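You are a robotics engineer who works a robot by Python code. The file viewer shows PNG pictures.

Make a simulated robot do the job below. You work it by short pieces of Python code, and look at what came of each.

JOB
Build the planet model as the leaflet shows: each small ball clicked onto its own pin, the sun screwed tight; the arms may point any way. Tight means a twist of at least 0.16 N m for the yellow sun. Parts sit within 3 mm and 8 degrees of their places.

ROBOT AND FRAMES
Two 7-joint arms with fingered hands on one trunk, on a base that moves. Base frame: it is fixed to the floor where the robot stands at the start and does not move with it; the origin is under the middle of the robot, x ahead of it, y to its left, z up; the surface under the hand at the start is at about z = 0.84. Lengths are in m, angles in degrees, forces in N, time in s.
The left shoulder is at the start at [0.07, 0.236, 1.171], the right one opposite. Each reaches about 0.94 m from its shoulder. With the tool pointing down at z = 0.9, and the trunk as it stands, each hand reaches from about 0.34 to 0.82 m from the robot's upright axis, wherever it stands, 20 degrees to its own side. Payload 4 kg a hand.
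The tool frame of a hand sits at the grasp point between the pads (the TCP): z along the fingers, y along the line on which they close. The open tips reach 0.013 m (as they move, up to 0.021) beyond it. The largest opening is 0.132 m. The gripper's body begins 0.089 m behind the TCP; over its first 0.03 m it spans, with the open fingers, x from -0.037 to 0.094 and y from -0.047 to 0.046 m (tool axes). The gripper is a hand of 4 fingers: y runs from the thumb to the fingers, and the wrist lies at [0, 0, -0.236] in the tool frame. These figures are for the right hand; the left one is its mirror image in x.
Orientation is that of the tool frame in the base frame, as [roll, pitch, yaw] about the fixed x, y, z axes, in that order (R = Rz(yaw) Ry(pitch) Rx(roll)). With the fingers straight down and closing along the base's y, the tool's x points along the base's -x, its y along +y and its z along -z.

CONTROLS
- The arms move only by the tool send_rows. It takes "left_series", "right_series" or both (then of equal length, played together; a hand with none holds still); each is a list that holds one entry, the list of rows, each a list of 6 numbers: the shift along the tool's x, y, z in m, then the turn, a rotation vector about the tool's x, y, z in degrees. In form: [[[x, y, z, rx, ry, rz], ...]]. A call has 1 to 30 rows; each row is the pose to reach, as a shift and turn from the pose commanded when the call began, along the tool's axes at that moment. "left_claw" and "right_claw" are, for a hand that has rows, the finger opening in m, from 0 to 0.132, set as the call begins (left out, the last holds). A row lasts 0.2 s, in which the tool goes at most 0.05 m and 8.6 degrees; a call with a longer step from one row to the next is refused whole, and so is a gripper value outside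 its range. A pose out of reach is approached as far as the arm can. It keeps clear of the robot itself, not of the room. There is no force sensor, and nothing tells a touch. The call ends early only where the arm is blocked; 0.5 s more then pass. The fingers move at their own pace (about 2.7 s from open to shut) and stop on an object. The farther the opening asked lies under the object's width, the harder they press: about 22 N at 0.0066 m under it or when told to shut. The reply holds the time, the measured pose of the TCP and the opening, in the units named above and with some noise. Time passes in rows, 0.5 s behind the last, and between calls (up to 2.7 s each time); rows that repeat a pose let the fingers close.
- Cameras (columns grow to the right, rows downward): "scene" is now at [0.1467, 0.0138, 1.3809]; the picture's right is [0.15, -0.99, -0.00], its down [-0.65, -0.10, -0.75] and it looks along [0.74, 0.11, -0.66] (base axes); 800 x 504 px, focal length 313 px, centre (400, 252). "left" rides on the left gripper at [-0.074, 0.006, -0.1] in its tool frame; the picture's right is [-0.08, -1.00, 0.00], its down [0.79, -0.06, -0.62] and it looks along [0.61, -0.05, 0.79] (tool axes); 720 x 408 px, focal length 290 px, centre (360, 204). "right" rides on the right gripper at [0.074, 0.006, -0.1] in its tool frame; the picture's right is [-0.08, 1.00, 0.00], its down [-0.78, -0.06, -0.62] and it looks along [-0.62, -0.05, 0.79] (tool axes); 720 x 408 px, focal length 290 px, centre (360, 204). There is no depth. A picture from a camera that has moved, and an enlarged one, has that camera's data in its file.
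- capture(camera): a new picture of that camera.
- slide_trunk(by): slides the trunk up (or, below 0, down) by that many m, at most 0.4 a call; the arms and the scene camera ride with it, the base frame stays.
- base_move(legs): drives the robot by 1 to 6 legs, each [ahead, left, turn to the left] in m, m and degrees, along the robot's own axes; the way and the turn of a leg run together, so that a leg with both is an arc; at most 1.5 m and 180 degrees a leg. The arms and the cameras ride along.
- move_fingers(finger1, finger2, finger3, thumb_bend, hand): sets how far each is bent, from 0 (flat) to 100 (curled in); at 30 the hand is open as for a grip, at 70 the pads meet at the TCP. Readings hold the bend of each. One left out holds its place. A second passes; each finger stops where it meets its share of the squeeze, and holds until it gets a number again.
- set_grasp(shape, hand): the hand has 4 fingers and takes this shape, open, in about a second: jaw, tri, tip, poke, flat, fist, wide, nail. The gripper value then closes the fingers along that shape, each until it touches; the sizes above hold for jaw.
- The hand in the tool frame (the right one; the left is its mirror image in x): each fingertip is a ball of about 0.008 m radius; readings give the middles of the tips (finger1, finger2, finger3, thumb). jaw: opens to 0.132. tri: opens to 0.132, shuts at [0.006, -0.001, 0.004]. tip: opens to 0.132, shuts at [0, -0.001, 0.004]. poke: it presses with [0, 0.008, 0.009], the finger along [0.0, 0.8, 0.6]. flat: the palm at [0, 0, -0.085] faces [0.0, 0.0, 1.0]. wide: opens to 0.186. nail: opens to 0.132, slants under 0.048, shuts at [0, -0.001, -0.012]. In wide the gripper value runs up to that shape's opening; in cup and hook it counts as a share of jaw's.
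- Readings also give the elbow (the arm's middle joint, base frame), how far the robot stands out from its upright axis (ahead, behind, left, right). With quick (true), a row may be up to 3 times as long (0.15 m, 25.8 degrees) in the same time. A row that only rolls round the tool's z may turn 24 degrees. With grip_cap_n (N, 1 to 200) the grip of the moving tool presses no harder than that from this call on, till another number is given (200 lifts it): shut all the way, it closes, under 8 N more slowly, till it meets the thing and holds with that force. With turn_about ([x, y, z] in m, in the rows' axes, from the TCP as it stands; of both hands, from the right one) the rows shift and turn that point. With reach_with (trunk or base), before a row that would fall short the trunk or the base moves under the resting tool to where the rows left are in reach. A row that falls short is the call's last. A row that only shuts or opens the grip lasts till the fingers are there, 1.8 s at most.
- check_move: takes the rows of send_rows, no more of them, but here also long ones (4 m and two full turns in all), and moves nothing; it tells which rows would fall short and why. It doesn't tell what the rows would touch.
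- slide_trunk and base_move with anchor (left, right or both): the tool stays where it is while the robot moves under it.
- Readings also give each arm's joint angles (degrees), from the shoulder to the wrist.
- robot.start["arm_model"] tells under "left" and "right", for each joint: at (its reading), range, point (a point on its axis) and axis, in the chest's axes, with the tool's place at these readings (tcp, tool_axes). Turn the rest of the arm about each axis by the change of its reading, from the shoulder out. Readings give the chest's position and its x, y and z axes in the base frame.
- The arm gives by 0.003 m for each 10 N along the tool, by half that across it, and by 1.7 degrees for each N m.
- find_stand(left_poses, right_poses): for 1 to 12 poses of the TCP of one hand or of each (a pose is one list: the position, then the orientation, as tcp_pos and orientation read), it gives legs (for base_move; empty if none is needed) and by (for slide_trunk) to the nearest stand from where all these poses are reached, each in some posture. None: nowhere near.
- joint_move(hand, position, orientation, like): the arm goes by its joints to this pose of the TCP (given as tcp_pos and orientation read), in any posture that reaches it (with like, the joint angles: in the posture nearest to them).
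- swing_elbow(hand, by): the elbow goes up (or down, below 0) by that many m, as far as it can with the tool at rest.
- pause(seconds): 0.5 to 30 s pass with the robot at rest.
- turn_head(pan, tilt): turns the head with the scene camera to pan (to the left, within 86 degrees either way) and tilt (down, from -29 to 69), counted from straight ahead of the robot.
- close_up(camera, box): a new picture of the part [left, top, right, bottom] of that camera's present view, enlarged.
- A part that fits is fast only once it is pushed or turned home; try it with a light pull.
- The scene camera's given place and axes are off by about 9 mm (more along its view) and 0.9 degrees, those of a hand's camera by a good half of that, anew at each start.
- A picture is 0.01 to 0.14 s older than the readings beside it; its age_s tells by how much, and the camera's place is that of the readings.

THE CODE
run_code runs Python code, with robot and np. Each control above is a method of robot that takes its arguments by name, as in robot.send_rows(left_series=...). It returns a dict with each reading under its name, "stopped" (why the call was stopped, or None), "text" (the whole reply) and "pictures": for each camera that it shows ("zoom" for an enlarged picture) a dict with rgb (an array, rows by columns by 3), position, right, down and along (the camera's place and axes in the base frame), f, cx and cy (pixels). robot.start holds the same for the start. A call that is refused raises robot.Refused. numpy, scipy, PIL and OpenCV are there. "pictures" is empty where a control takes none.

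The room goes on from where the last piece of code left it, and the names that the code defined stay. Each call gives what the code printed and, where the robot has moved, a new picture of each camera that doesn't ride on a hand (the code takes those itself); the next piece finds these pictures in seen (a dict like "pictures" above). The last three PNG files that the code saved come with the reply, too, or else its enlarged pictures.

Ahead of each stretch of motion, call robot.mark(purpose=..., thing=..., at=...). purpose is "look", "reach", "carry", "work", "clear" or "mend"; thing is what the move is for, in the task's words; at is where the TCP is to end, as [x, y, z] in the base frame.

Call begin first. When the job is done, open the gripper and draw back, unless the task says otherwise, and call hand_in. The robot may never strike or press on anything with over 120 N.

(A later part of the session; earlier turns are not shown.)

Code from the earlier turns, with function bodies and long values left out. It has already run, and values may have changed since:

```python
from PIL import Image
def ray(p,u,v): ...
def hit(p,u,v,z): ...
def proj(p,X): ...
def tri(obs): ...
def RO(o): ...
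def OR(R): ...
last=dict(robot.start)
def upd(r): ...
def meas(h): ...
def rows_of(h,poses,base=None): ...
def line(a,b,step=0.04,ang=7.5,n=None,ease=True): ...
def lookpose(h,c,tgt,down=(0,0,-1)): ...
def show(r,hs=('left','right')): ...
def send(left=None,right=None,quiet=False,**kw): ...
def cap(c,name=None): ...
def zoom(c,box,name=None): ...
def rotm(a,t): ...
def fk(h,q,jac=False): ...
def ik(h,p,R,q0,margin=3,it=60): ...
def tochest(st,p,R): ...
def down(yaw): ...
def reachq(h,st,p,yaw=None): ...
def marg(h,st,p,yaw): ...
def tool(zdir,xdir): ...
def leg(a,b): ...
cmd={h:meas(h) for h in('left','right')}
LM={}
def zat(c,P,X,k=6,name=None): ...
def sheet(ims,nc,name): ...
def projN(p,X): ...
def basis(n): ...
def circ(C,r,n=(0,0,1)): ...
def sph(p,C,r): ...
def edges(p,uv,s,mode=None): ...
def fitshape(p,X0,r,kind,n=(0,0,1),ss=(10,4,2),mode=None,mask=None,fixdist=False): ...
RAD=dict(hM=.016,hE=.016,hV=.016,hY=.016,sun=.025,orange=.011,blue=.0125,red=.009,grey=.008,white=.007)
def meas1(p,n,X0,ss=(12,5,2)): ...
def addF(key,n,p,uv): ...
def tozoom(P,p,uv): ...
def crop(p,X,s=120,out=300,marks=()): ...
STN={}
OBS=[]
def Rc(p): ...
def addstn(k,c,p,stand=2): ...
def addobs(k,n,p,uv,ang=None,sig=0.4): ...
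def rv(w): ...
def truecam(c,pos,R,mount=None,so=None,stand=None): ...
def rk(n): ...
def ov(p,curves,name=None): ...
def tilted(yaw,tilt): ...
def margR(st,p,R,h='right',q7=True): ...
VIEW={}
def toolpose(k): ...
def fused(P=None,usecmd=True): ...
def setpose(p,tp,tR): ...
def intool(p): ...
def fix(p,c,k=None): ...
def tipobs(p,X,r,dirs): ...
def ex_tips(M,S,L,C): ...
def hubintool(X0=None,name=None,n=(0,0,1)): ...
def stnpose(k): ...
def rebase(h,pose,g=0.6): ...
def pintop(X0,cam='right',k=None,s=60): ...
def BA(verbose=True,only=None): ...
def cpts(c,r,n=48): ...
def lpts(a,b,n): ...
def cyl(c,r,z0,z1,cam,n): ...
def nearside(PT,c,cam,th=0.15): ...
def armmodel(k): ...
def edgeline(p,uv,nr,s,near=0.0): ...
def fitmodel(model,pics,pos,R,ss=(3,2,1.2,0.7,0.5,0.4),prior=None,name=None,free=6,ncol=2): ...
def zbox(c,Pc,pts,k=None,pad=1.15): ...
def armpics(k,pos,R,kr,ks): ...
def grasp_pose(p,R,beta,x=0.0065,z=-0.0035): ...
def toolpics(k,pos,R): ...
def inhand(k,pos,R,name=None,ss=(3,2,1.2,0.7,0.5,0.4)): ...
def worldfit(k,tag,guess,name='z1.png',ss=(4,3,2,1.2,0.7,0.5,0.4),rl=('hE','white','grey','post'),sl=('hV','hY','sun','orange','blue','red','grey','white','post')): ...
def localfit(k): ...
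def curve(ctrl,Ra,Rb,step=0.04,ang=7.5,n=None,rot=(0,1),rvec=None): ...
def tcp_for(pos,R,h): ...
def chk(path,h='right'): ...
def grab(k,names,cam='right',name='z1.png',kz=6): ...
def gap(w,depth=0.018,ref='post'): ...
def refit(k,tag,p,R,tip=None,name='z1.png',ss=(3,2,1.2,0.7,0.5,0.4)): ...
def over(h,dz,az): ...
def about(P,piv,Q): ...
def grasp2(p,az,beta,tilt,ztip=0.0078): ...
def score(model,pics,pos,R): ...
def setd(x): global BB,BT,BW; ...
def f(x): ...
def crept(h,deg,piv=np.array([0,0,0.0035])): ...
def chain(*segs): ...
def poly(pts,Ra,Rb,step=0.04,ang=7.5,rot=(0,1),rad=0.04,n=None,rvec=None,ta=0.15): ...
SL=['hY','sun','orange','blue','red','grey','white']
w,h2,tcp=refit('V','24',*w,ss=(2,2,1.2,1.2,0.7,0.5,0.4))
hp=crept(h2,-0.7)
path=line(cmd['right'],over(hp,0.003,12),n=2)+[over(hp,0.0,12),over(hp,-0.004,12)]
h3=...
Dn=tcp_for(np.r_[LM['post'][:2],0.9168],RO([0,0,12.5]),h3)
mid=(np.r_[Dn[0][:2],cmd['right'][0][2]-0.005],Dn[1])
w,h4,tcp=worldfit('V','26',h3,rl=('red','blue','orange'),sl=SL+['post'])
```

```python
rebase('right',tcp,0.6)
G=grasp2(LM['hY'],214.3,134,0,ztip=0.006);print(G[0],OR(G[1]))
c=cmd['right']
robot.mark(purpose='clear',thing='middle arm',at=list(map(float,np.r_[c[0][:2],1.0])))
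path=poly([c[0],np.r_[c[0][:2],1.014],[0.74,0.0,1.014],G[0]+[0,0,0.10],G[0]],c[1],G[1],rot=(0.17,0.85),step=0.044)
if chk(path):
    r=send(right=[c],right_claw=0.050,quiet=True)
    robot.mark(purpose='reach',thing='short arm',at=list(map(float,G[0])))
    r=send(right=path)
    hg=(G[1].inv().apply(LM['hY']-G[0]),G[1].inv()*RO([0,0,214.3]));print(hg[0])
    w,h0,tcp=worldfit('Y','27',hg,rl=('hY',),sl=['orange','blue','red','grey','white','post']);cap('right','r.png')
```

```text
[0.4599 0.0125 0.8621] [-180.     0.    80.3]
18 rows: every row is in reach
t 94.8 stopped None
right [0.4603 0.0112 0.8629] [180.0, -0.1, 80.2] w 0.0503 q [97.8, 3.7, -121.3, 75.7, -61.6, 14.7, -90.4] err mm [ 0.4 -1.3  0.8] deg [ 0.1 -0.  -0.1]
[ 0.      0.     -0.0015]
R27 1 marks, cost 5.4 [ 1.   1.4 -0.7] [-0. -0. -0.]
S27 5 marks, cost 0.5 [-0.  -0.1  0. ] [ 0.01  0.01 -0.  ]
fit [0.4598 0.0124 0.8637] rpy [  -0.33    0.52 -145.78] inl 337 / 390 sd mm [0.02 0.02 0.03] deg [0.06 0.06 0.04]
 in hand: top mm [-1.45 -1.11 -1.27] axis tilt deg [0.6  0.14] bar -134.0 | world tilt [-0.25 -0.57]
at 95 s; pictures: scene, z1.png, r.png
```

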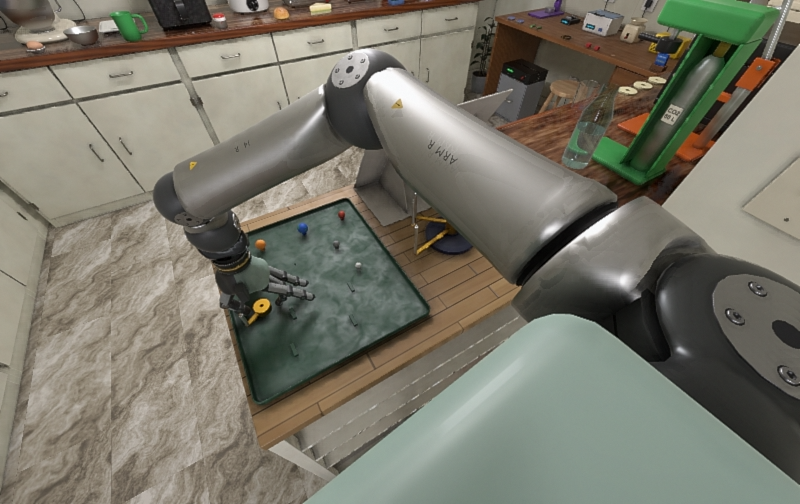

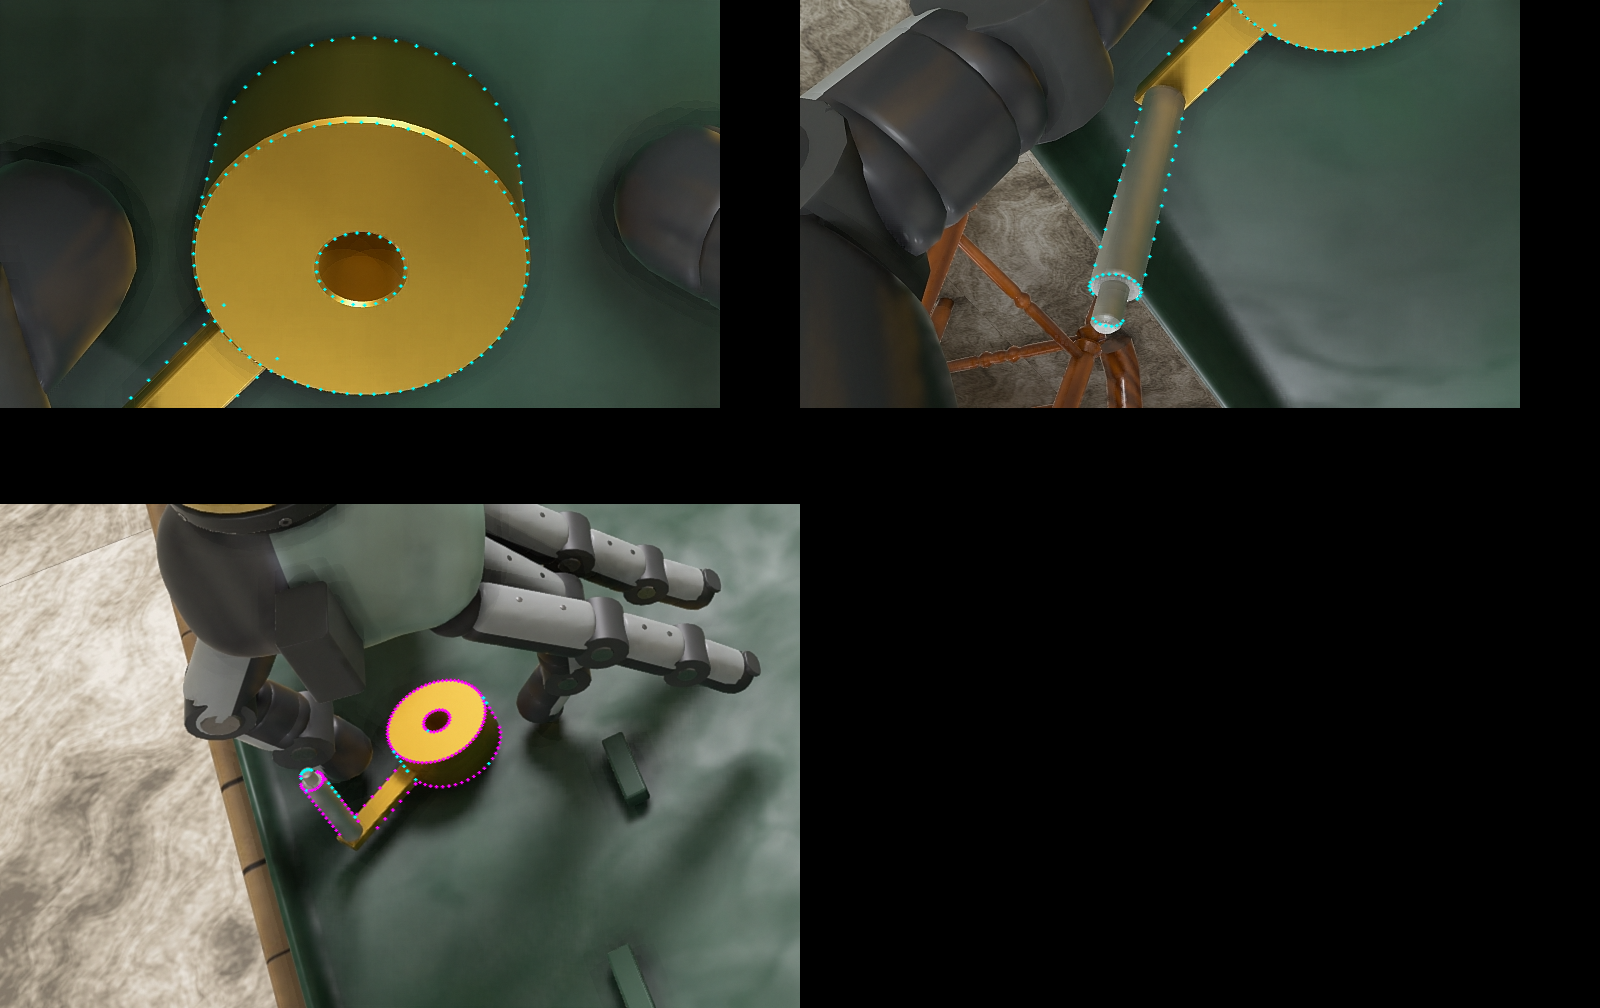

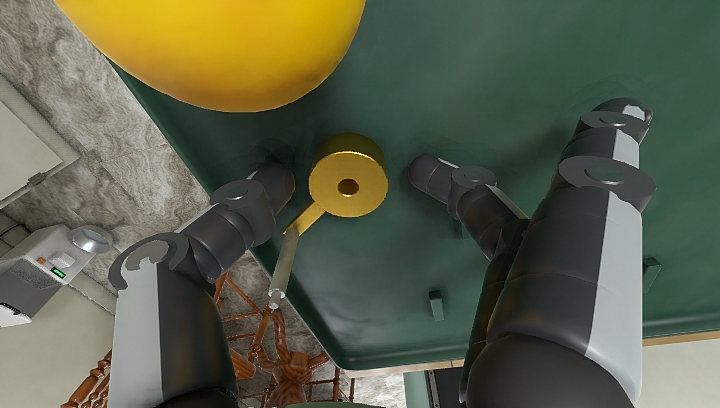

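```python
pinY=w[0]+w[1].apply([0.045,0,0.033]);pq=fix(zat('right',fix(VIEW['R27']['full'],'right','R27'),pinY,6),'right','R27')
def pinov(p,top,s=60,name=None,out=600):
    cs=[circ(top-[0,0,0.005],.0035),circ(top-[0,0,0.005],.002),circ(top-[0,0,0.0],.002),circ(top+[0,0,0.001],.0012)]
    im=crop(p,top-[0,0,.003],s,out,[projN(p,c)[::4] for c in cs])
    if name:Image.fromarray(im).save(name)
    return im
pinov(pq,w[0]+w[1].apply([0.045,0,0.035]),name='z3.png')
rebase('right',tcp,0.6);c=cmd['right'];c=(c[0]+c[1].apply([-0.0012,-0.0008,0.0015]),c[1])
send(right=[c],quiet=True)
r=send(right=[c],right_claw=0.0);print(r['right_fingertips'],r['right_bend'])
hp=(np.array([-0.0003,0.0,-0.0032]),h0[1])
Hv=over(hp,0.007,204);print(Hv[0],OR(Hv[1]))
robot.mark(purpose='carry',thing='short arm',at=[0.95,0.0,0.931])
path=poly([c[0],c[0]+[0,0,0.08],[0.68,0.0,1.012],np.r_[Hv[0][:2],1.012],Hv[0]],c[1],Hv[1],rot=(0.1,0.9),rad=0.05,step=0.042)
SL=['sun','orange','blue','red','grey','white']
if chk(path):
    r=send(right=path)
    w,h2,tcp=worldfit('Y','28',hp,rl=('white','grey','red','blue','orange'),sl=SL,ss=(6,4,3,2,1.2,0.7,0.5,0.4));gap(w)
    pz=fix(zat('scene',fix(VIEW['S28']['full'],'scene','S28'),LM['post']+[-0.01,0.0,0.0],6,'z2.png'),'scene','S28')
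```

```text
t 97.0 stopped None
right [0.4607 0.0123 0.8598] [180.0, -0.1, 80.2] w 0.0283 q [97.6, 3.4, -121.3, 75.5, -61.5, 14.6, -90.4] err mm [ 1.   0.1 -1. ] deg [ 0.1 -0.  -0. ]
[[0.0229, 0.093, -0.0041], [-0.0001, 0.0219, 0.0051], [-0.0229, 0.0943, -0.0057], [-0.0007, -0.023, 0.0038]] [11.0, 63.0, 10.0, 61.0]
[0.9506 0.0002 0.9719] [-179.8568    0.6026   69.9832]
17 rows: every row is in reach
t 101.6 stopped None
right [ 0.9493 -0.0018  0.9723] [-180.0, 0.4, 70.0] w 0.0282 q [123.1, 63.9, -134.3, 88.8, -76.5, 14.4, -132.7] err mm [-1.3 -2.   0.4] deg [ 0.1 -0.2  0. ]
R28 1 marks, cost 0.7 [ 0.1 -0.4 -0. ] [-0.02 -0.02  0.06]
S28 6 marks, cost 0.2 [-0.  -0.1  0. ] [ 0.01  0.01 -0.  ]
fit [ 0.9493 -0.0005  0.9757] rpy [  -1.21    0.25 -154.38] inl 216 / 294 sd mm [0.02 0.02 0.04] deg [0.09 0.07 0.08]
 in hand: top mm [ 0.45  0.13 -4.19] axis tilt deg [ 1.44 -0.74] bar -135.6 | world tilt [ 0.3 -1.2]
bottom minus post tip mm [-1.32 -0.04  7.57]
at 102 s; pictures: scene, z3.png, z1.png, z2.png
```

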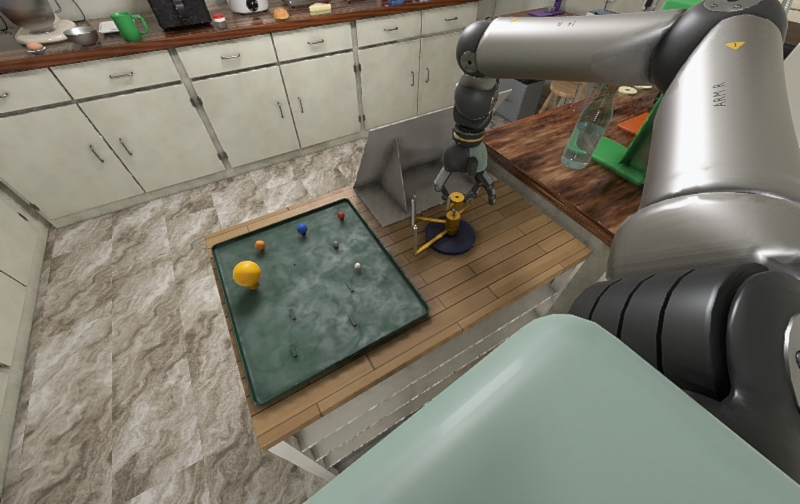

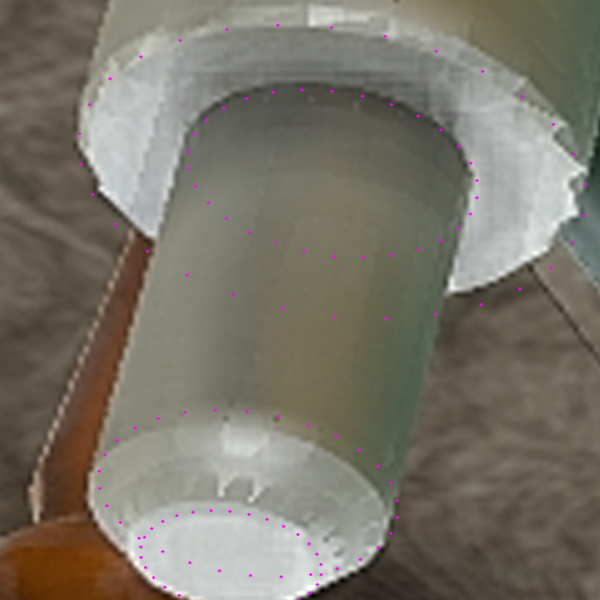

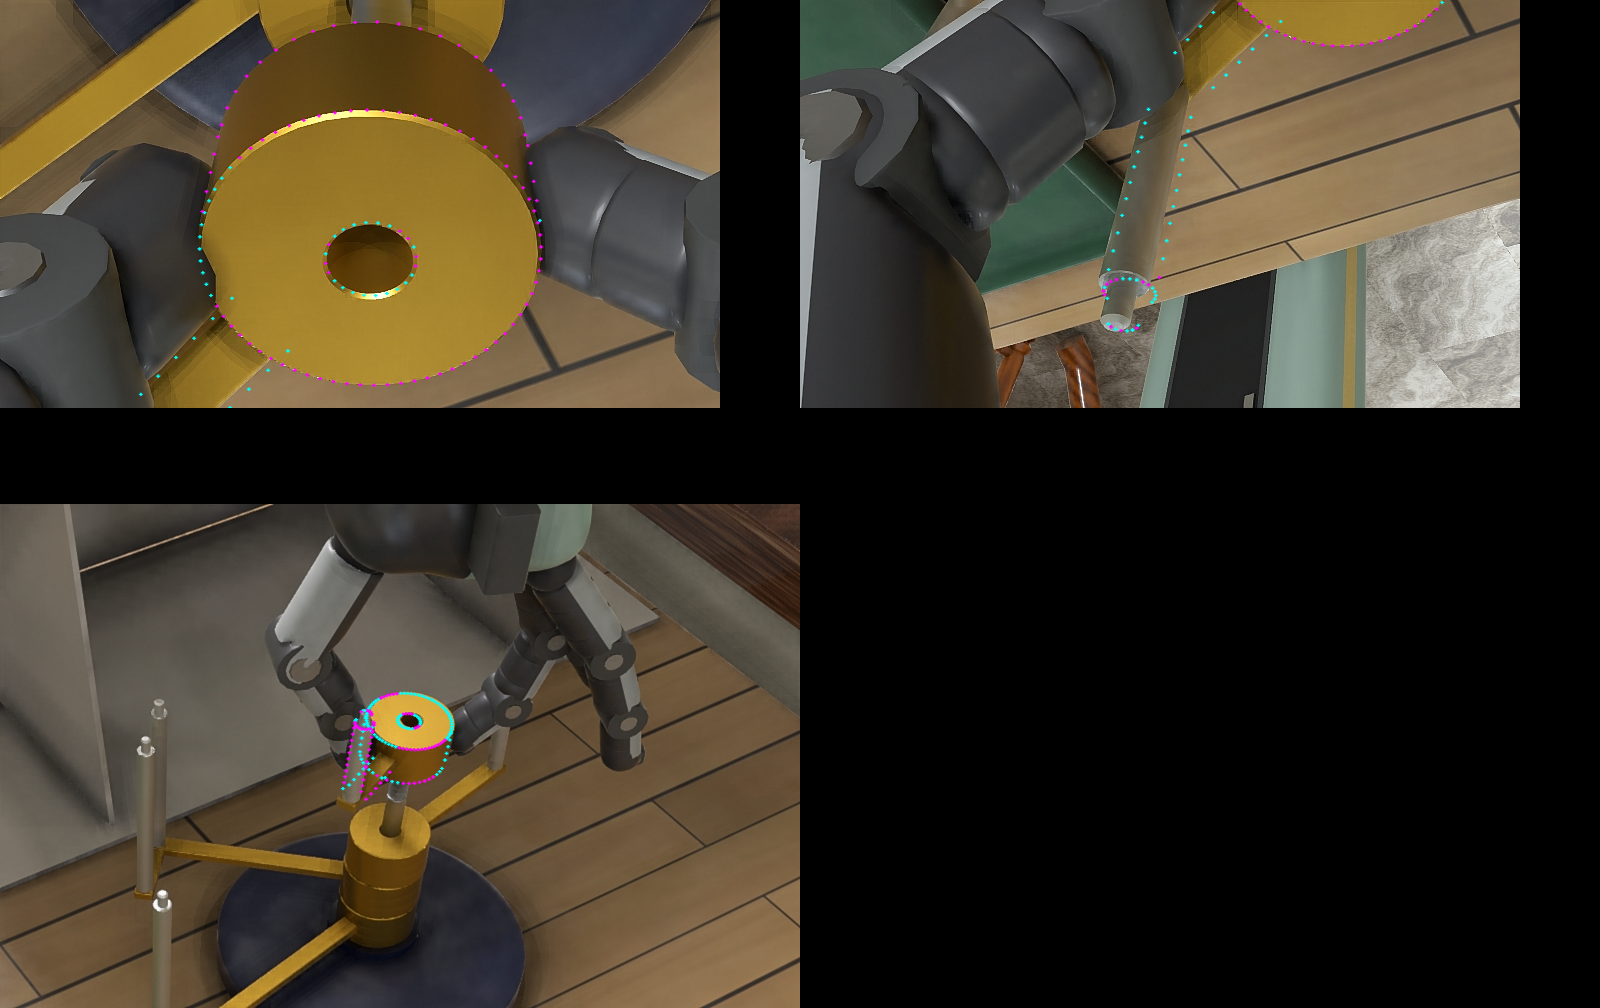

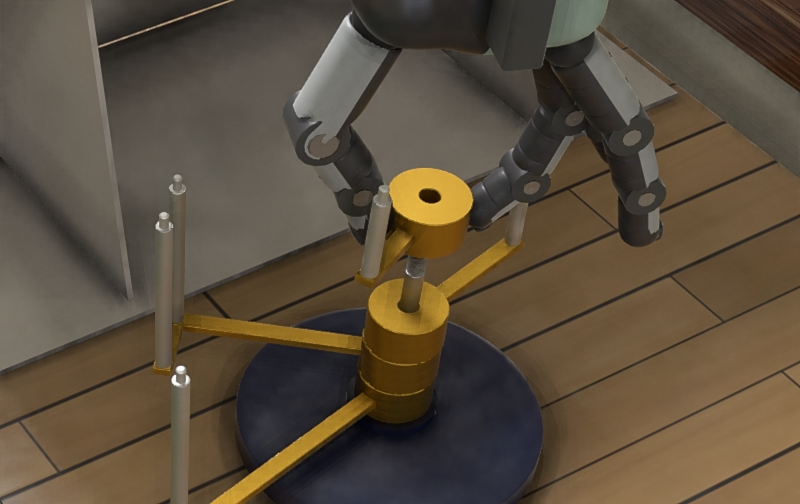

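```python
print('cmd vs seen',(tcp[0]-cmd['right'][0])*1e3,(tcp[1]*cmd['right'][1].inv()).as_rotvec(degrees=True))
rebase('right',tcp,0.9)
path=line(cmd['right'],over(h2,0.003,191),n=2)+[over(h2,0.0,191),over(h2,-0.004,191)]
if chk(path):
    r=send(right=path)
    w,h3,tcp=worldfit('Y','29',h2,rl=('red','blue','orange','grey','white'),sl=SL,ss=(4,3,2,2,1.2,1.2,0.7,0.5,0.4));gap(w)
```

```text
cmd vs seen [-1.5905 -1.0762 -0.4189] [ 0.1076 -0.2385  0.0808]
4 rows: every row is in reach
t 102.7 stopped None
right [ 0.95   -0.0002  0.9607] [179.4, 1.6, 55.2] w 0.0282 q [121.1, 62.3, -134.7, 86.5, -75.7, 15.9, -118.8] err mm [-0.1  0.2  0.8] deg [-0.1  0.2 -0.2]
R29 1 marks, cost 1.2 [ 0.2 -0.1 -0.4] [-0.03 -0.1   0.01]
S29 6 marks, cost 0.4 [ 0.  -0.1  0. ] [ 0.    0.01 -0.01]
fit [0.9505 0.0008 0.9651] rpy [   1.4    -1.19 -170.51] inl 257 / 360 sd mm [0.02 0.02 0.03] deg [0.07 0.06 0.05]
 in hand: top mm [ 0.66  0.2  -4.25] axis tilt deg [-0.14 -0.63] bar -134.3 | world tilt [0.94 1.58]
bottom minus post tip mm [-0.37  0.38 -3.03]
at 103 s; pictures: scene, z1.png
```

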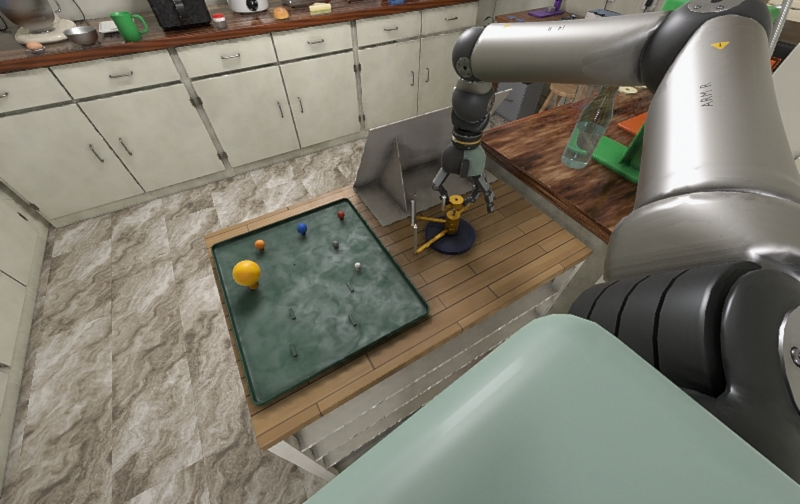

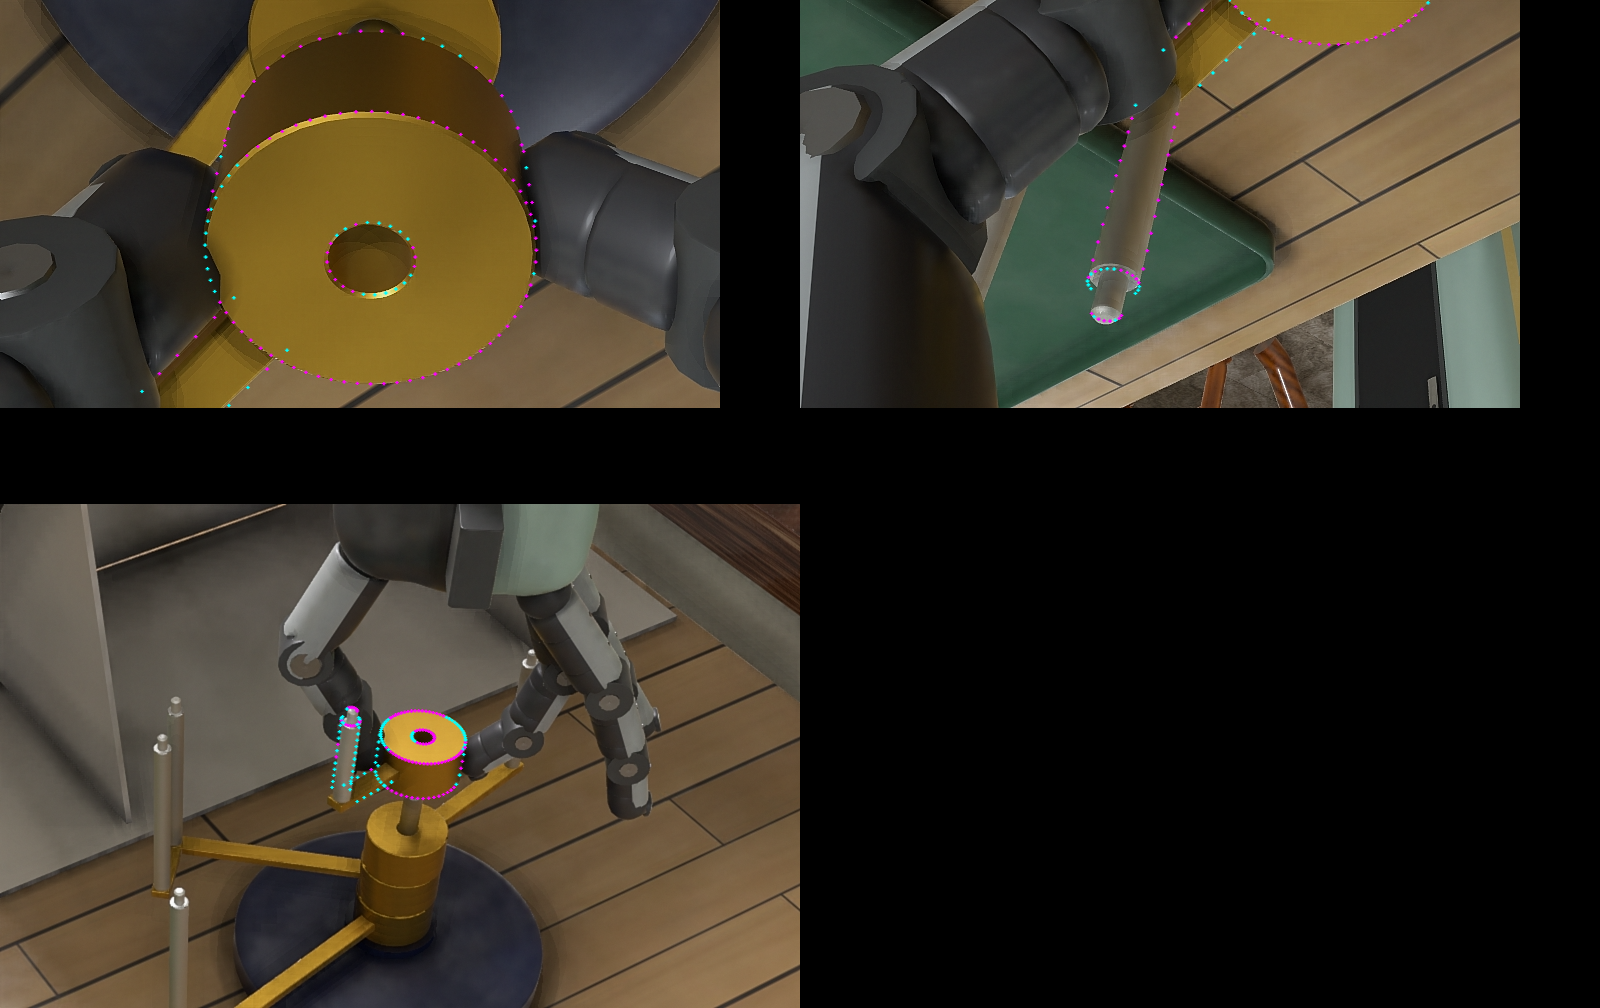

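```python
rebase('right',tcp,0.7);c=cmd['right']
Dn=(c[0]+[0,-0.0003,0.9346-w[0][2]],c[1])
r=send(right=line(c,Dn,n=4))
w,h4,tcp=worldfit('Y','30',h3,rl=('red','blue','orange','white'),sl=SL+['post']);print(w[0]-LM['collar'])
zat('scene',fix(VIEW['S30']['full'],'scene','S30'),LM['post']+[-0.02,0.0,-0.02],6,'z2.png');
```

```text
t 103.8 stopped None
right [ 0.9509 -0.0012  0.9309] [179.4, 1.6, 55.3] w 0.0282 q [117.1, 62.5, -134.5, 86.3, -71.9, 14.5, -118.1] err mm [ 0.9 -1.   0.8] deg [0.1 0.1 0. ]
R30 1 marks, cost 0.4 [ 0.1 -0.1 -0.2] [-0.01 -0.05  0.01]
S30 7 marks, cost 0.1 [-0.  0.  0.] [0.   0.01 0.  ]
fit [ 0.9506 -0.      0.9346] rpy [   0.09    0.68 -170.21] inl 287 / 363 sd mm [0.02 0.02 0.03] deg [0.07 0.06 0.05]
 in hand: top mm [ 0.51  0.03 -4.32] axis tilt deg [ 2.08 -0.1 ] bar -134.4 | world tilt [-0.68 -0.03]
[0.     0.     0.0726]
at 104 s; pictures: scene, z1.png, z2.png
```

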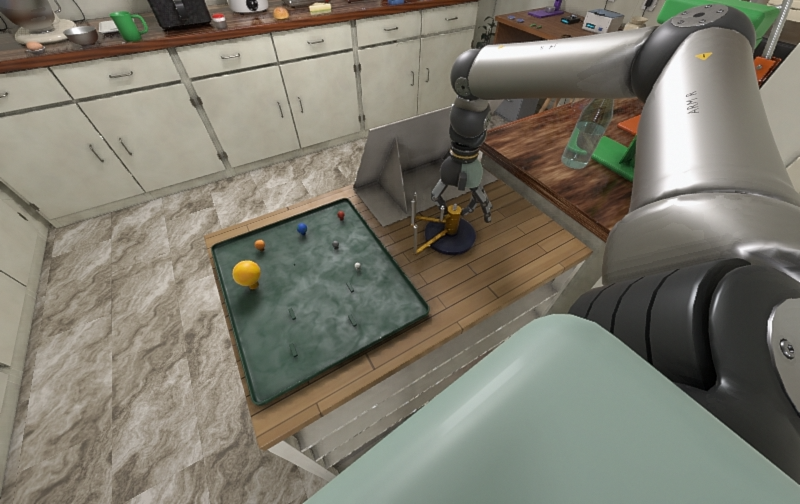

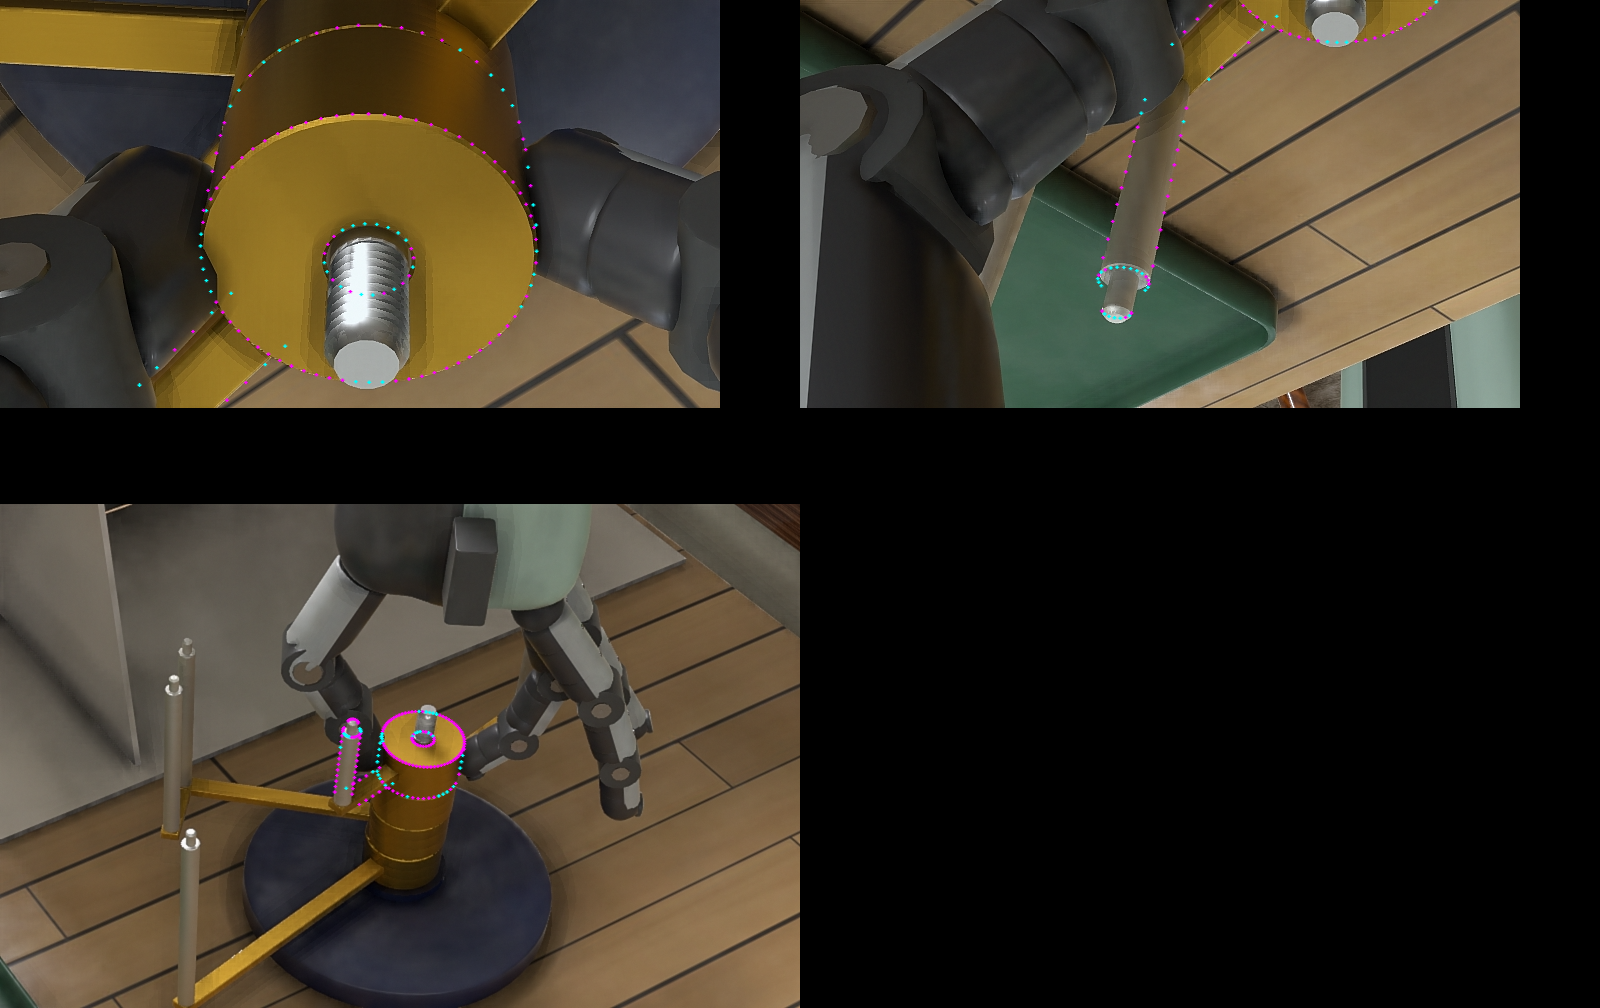

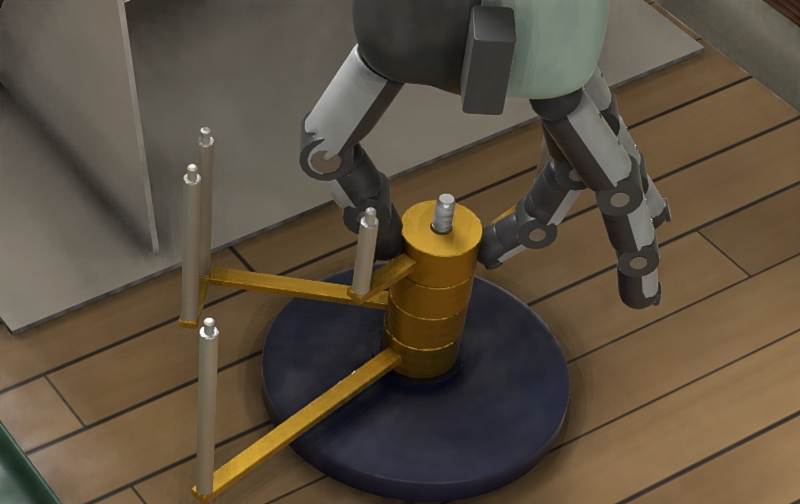

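```python
BALL={}
def ballmodel(n,dims=None):
    R_,rc,D=dims or BALL[n]
    def m(cam):
        d=np.linalg.norm(cam);a,b=basis(cam);t=np.linspace(0,2*np.pi,90,endpoint=False);rr=R_*np.sqrt(1-(R_/d)**2);c=cam*(R_/d)**2
        S=c+rr*(np.outer(np.cos(t),a)+np.outer(np.sin(t),b));TS=-np.outer(np.sin(t),a)+np.outer(np.cos(t),b)
        E=[nearside(cpts([0,0,-D+.0002],rc,60),np.array([0,0,-D]),cam,0.1)]+cyl(np.zeros(3),rc,-D+.0006,-np.sqrt(max(1e-8,R_**2-rc**2)),cam,8)
        P=np.vstack([e[0] for e in E]);T=np.vstack([e[1] for e in E]);u=P-cam;u/=np.linalg.norm(u,axis=1)[:,None]
        vis=np.linalg.norm(np.cross(u,-cam),axis=1)>R_+0.0003
        return np.vstack([S,P[vis]]),np.vstack([TS,T[vis]])
    return m
ims=[]
for n in ['grey','white','orange','blue','red','sun']:
    pics=[fix(VIEW[k][n],STN[k][0],k) for k in VIEW if n in VIEW[k] and any(o[0]==k and o[1]==n for o in OBS) and int(k[1:])>=7 and (k[0]=='R' or k in('S15','S24'))]
    for p in pics:
        o=fitshape(p,LM[n],RAD[n],'s',ss=(6,3,2),fixdist=True);d=o['uv']-proj(p,LM[n]);p['cx']+=d[0];p['cy']+=d[1]
    def sc(rc,D):
        m=ballmodel(n,(RAD[n],rc,D));return score(lambda cam:tuple(x[90:] if len(x)>92 else x[:3] for x in m(cam)),pics,LM[n],RO([0,0,0]))
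    D0=LM[n][2]-0.8456;g=[(sc(rc,D),rc,D) for rc in(np.arange(.0044,.0064,.0001) if n!='sun' else np.arange(.009,.013,.0002)) for D in np.arange(D0-.001,D0+.0011,.0002)]
    s,rc,D=max(g);BALL[n]=(RAD[n],rc,D);print(n,len(pics),np.round(np.array(BALL[n])*1e3,2),round(D0*1e3,1))
    for p in (pics[0],pics[-1]):
        X,T=ballmodel(n)(p['position']-LM[n]);U=projN(p,X+LM[n]);ims.append(crop(p,(U.min(0)+U.max(0))/2,(U.max(0)-U.min(0)).max()*.6,300,[U]))
sheet(ims,4,'z1.png')
```

```text
grey 6 [ 8.45  6.   14.17] 14.8
white 10 [ 7.16  6.   12.46] 13.1
orange 4 [11.96  6.   18.12] 18.7
blue 4 [13.43  6.   19.93] 20.3
red 4 [ 9.92  5.9  16.13] 16.5
sun 2 [27.93 10.8  47.21] 47.2
at 104 s; pictures: z1.png
```

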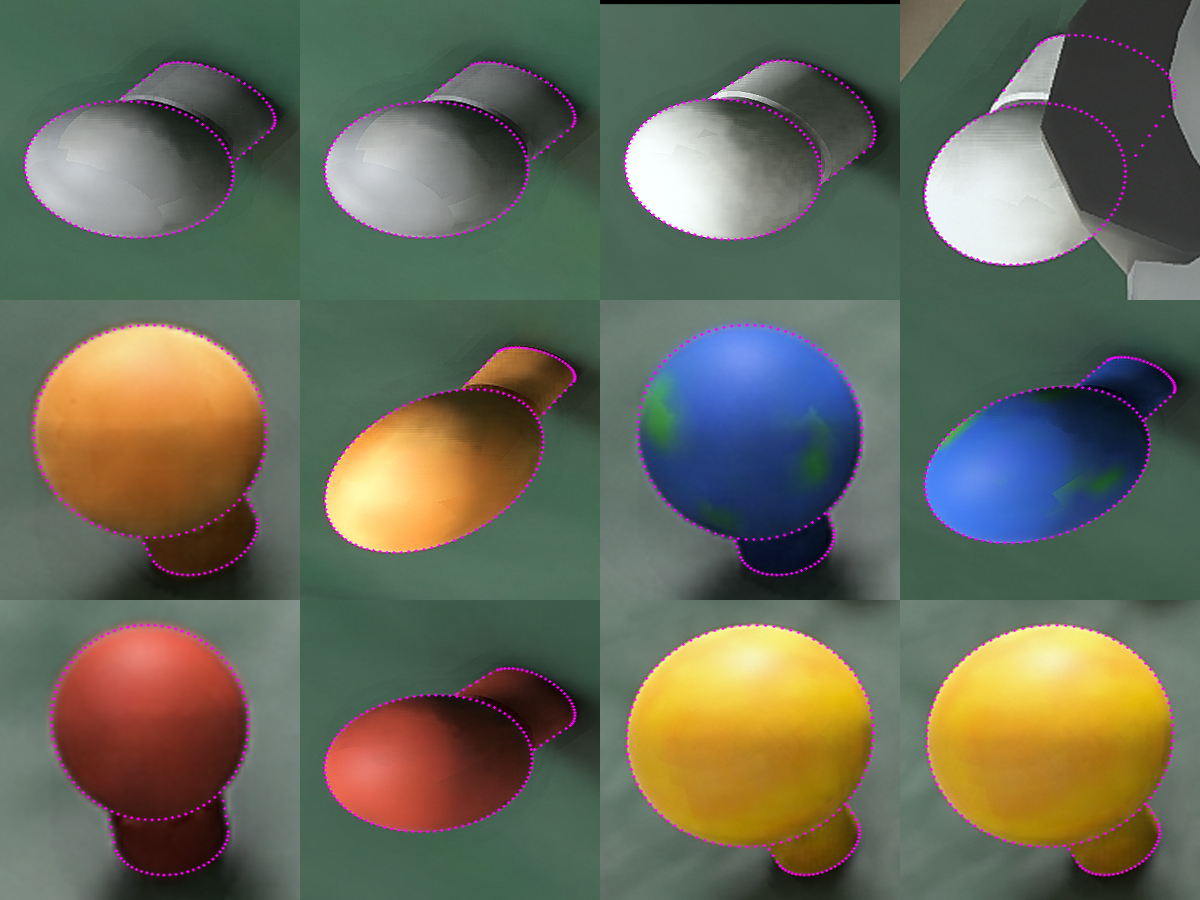

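```python
BZ=np.array([0,-0.0003,0.0043])
def ballpose(X,R): return X-R.apply(BZ),R
def pinmodel(cam):
    c=np.zeros(3)   # origin: middle of the shoulder
    E=cyl(c,.0035,-.022,-.001,cam,20)+[nearside(cpts([0,0,-.0002],.00345,36),c,cam,-0.3)]+cyl(c,.002,.0022,.0048,cam,4)+[nearside(cpts([0,0,0],.002,24),c,cam,0.1),cpts([0,0,.006],.0013,20)]
    return np.vstack([e[0] for e in E]),np.vstack([e[1] for e in E])
def hidden(model,pos,R,blockers):
    """drops model points that lie behind the given spheres (world)"""
    Rm=R.as_matrix()
    def m(cam):
        P,T=model(cam);k=np.ones(len(P),bool);u=P-cam;L=np.linalg.norm(u,axis=1);u=u/L[:,None]
        for C,r in blockers:
            v=Rm.T@(C-pos)-cam;k&=~((np.linalg.norm(np.cross(u,v),axis=1)<r)&(u@v<L))
        if k.sum()<3:k[:3]=True
        return P[k],T[k]
    return m
def views(tag,pts,rl,sl,pad=1.5):
    grab('R'+tag,rl,name=None);grab('S'+tag,sl,'scene',name=None);localfit('R'+tag);localfit('S'+tag)
    return [zbox('right',fix(VIEW['R'+tag]['full'],'right','R'+tag),pts,'R'+tag,pad),zbox('scene',fix(VIEW['S'+tag]['full'],'scene','S'+tag),pts,'S'+tag,pad)]
def around(X,r,dn=0): return [X+np.array(v) for v in[(r,0,0),(-r,0,0),(0,r,0),(0,-r,0),(0,0,r),(0,0,-r-dn)]]
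def overlay(pics,items,X,name,rad=0.028):
    ims=[]
    for p in pics:
        U=[]
        for model,pos,R in items:
            P,T=model(R.inv().apply(p['position']-pos));U.append(projN(p,R.apply(P)+pos))
        s=min(204,rad*p['f']/np.linalg.norm(X-p['position']));ims.append(crop(p,X,s,560,U))
    sheet(ims,2,name)
def ballattray(n,tag,rl=(),sl=()):
    pics=views(tag,around(LM[n],RAD[n]+.008,.004),[n]+list(rl),[s for s in sl if s!=n]);tp,tR=stnpose('R'+tag)
    o=fitshape(pics[0],LM[n],RAD[n],'s',ss=(20,6,2),fixdist=True);X=hit(pics[0],*o['uv'],LM[n][2]);b=tR.inv().apply(X-tp)
    print(n,'in tool mm',np.round(b*1e3,2),'fit',o['n']);overlay(pics,[(ballmodel(n),X,RO([0,0,0]))],X,'z1.png');return b,(tp,tR)
rebase('right',tcp,0.6)
G=ballpose(LM['grey']+[0,0,0.001],down(58));c=cmd['right']
robot.mark(purpose='clear',thing='short arm',at=list(map(float,np.r_[c[0][:2],1.0])))
path=poly([c[0],np.r_[c[0][:2],1.014],[0.77,0.05,1.014],G[0]+[0,0,0.08],G[0]],c[1],G[1],rot=(0.17,0.85),step=0.04)
SL=['sun','orange','blue','red','grey','white']
if chk(path):
    r=send(right=[c],right_claw=0.043,quiet=True)
    robot.mark(purpose='reach',thing='grey ball',at=list(map(float,G[0])))
    r=send(right=path)
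    b,tcp=ballattray('grey','31',sl=SL+['post']);cap('right','r.png')
```

```text
14 rows: every row is in reach
t 109.1 stopped None
right [0.6677 0.1002 0.8656] [179.9, -0.1, 57.8] w 0.0435 q [96.5, 24.1, -122.3, 67.9, -64.2, 16.2, -95.8] err mm [-0.1 -2.8 -0.1] deg [ 0.  -0.1 -0.2]
R31 1 marks, cost 1.7 [ 0.7  0.3 -0.4] [ 0. -0. -0.]
S31 5 marks, cost 0.0 [-0. -0.  0.] [0.   0.   0.01]
grey in tool mm [ 0.14 -1.22  4.87] fit 108
at 109 s; pictures: scene, z1.png, r.png
```

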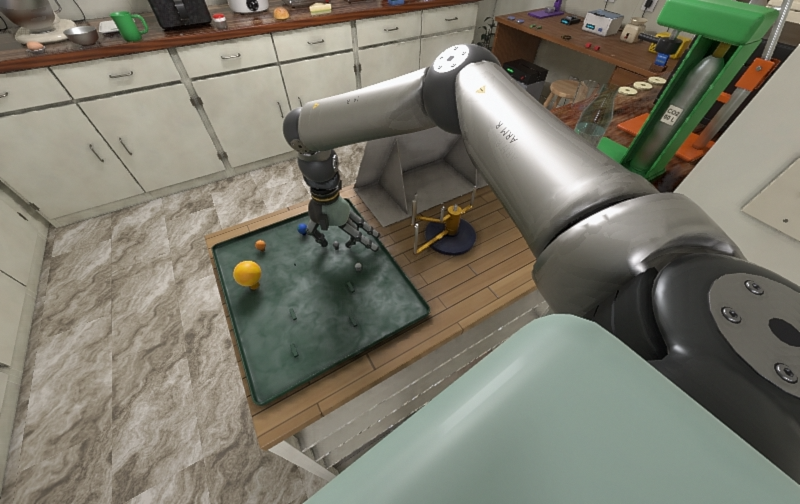

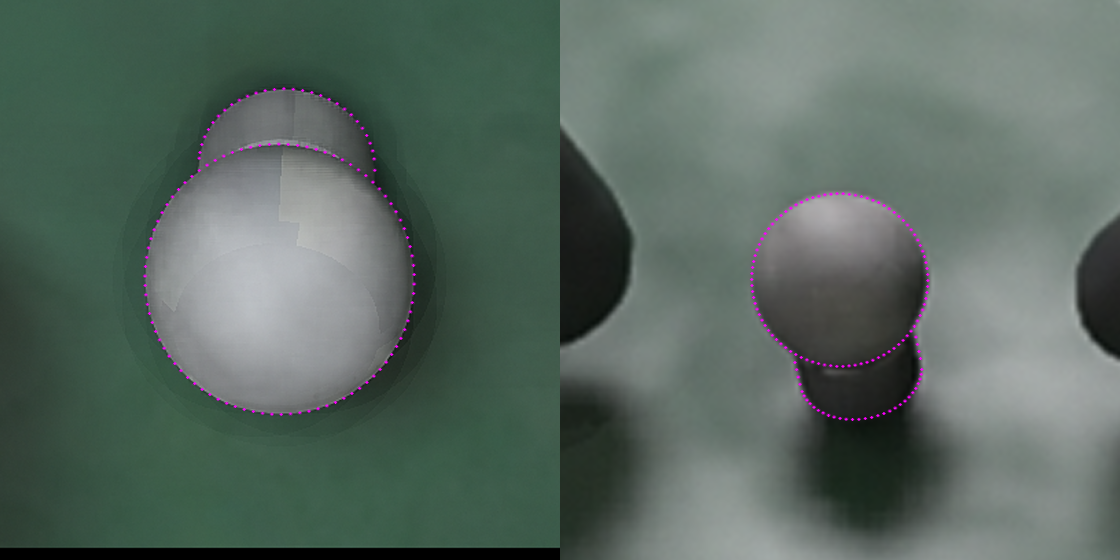

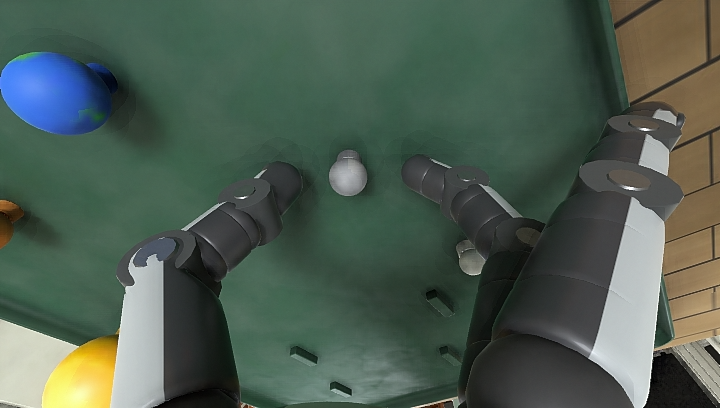

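```python
def ballfit(n,pics,tcp,hb,ss=(3,2,1.2,0.7,0.5,0.4),prior=None):
    tp,tR=tcp;pos,R=tp+tR.apply(hb[0]),tR*hb[1]
    tips=[(tp+tR.apply(last['right_fingertips'][j]),r_) for j,r_ in((1,.0074),(3,.009))]
    def mk(pos,R):
        m=ballmodel(n);Rm=R.as_matrix()
        def mm(cam):
            P,T=m(cam);k=np.ones(len(P),bool);u=P-cam;L=np.linalg.norm(u,axis=1);u=u/L[:,None]
            for C,r_ in tips:
                v=Rm.T@(C-pos)-cam;dd=np.linalg.norm(np.cross(u,v),axis=1);k&=~((dd<r_)&(u@v-np.sqrt(np.maximum(0,r_**2-dd**2))<L))
            return P[k],T[k]
        return mm
    for i,s in enumerate((ss[:3],ss[3:])):
        import io,contextlib
        with contextlib.redirect_stdout(io.StringIO() if i==0 else __import__('sys').stdout):
            pos,R=fitmodel(mk(pos,R),pics,pos,R,ss=s,prior=prior or [.01]*3+[.3,.3,.001])
    h=(tR.inv().apply(pos-tp),tR.inv()*R);aw=R.apply([0,0,1])
    print(' ball in hand mm',np.round(h[0]*1e3,2),'axis tilt',np.round(np.degrees(h[1].apply([0,0,-1])[:2]),1),'| world tilt',np.round(np.degrees(aw[:2]),1))
    return (pos,R),h,mk(pos,R)
def pickball(n,b,tcp,tag,sl):
    rebase('right',tcp,0.6);c=cmd['right'];c=(c[0]+c[1].apply(b-BZ),c[1])
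    send(right=[c],right_claw=2*RAD[n]+0.007,quiet=True)
    r=send(right=[c],right_claw=0.0);print(r['right_fingertips'],r['right_bend'])
    pics=views(tag,around(LM[n],RAD[n]+.008,.004),[],[s for s in sl if s!=n]);tcp=stnpose('R'+tag)
    w,h,m=ballfit(n,pics,tcp,(BZ,tcp[1].inv()));overlay(pics,[(m,*w)],w[0],'z1.png');return w,h,tcp
w,hb,tcp=pickball('grey',b,tcp,'32',SL+['post'])
```

```text
t 111.3 stopped None
right [0.6673 0.1034 0.8654] [180.0, -0.1, 57.8] w 0.0124 q [96.4, 23.9, -122.3, 67.4, -64.2, 16.3, -95.9] err mm [-0.2  0.1  0.6] deg [ 0.1  0.  -0.1]
[[0.0229, 0.0904, -0.0031], [0.0, 0.0123, 0.0042], [-0.023, 0.0925, -0.0044], [0.0002, -0.0156, 0.003]] [13.0, 68.0, 11.0, 66.0]
R32 0 marks, cost 0.0 [0. 0. 0.] [0. 0. 0.]
S32 5 marks, cost 0.0 [-0.  0. -0.] [0.   0.   0.01]
fit [0.6666 0.1032 0.8607] rpy [-1.25 -4.01  0.04] inl 143 / 172 sd mm [0.03 0.03 0.04] deg [0.17 0.2  0.06]
 ball in hand mm [-1.31 -0.08  4.22] axis tilt [1.1 4. ] | world tilt [-4.   1.2]
at 111 s; pictures: scene, z1.png
```

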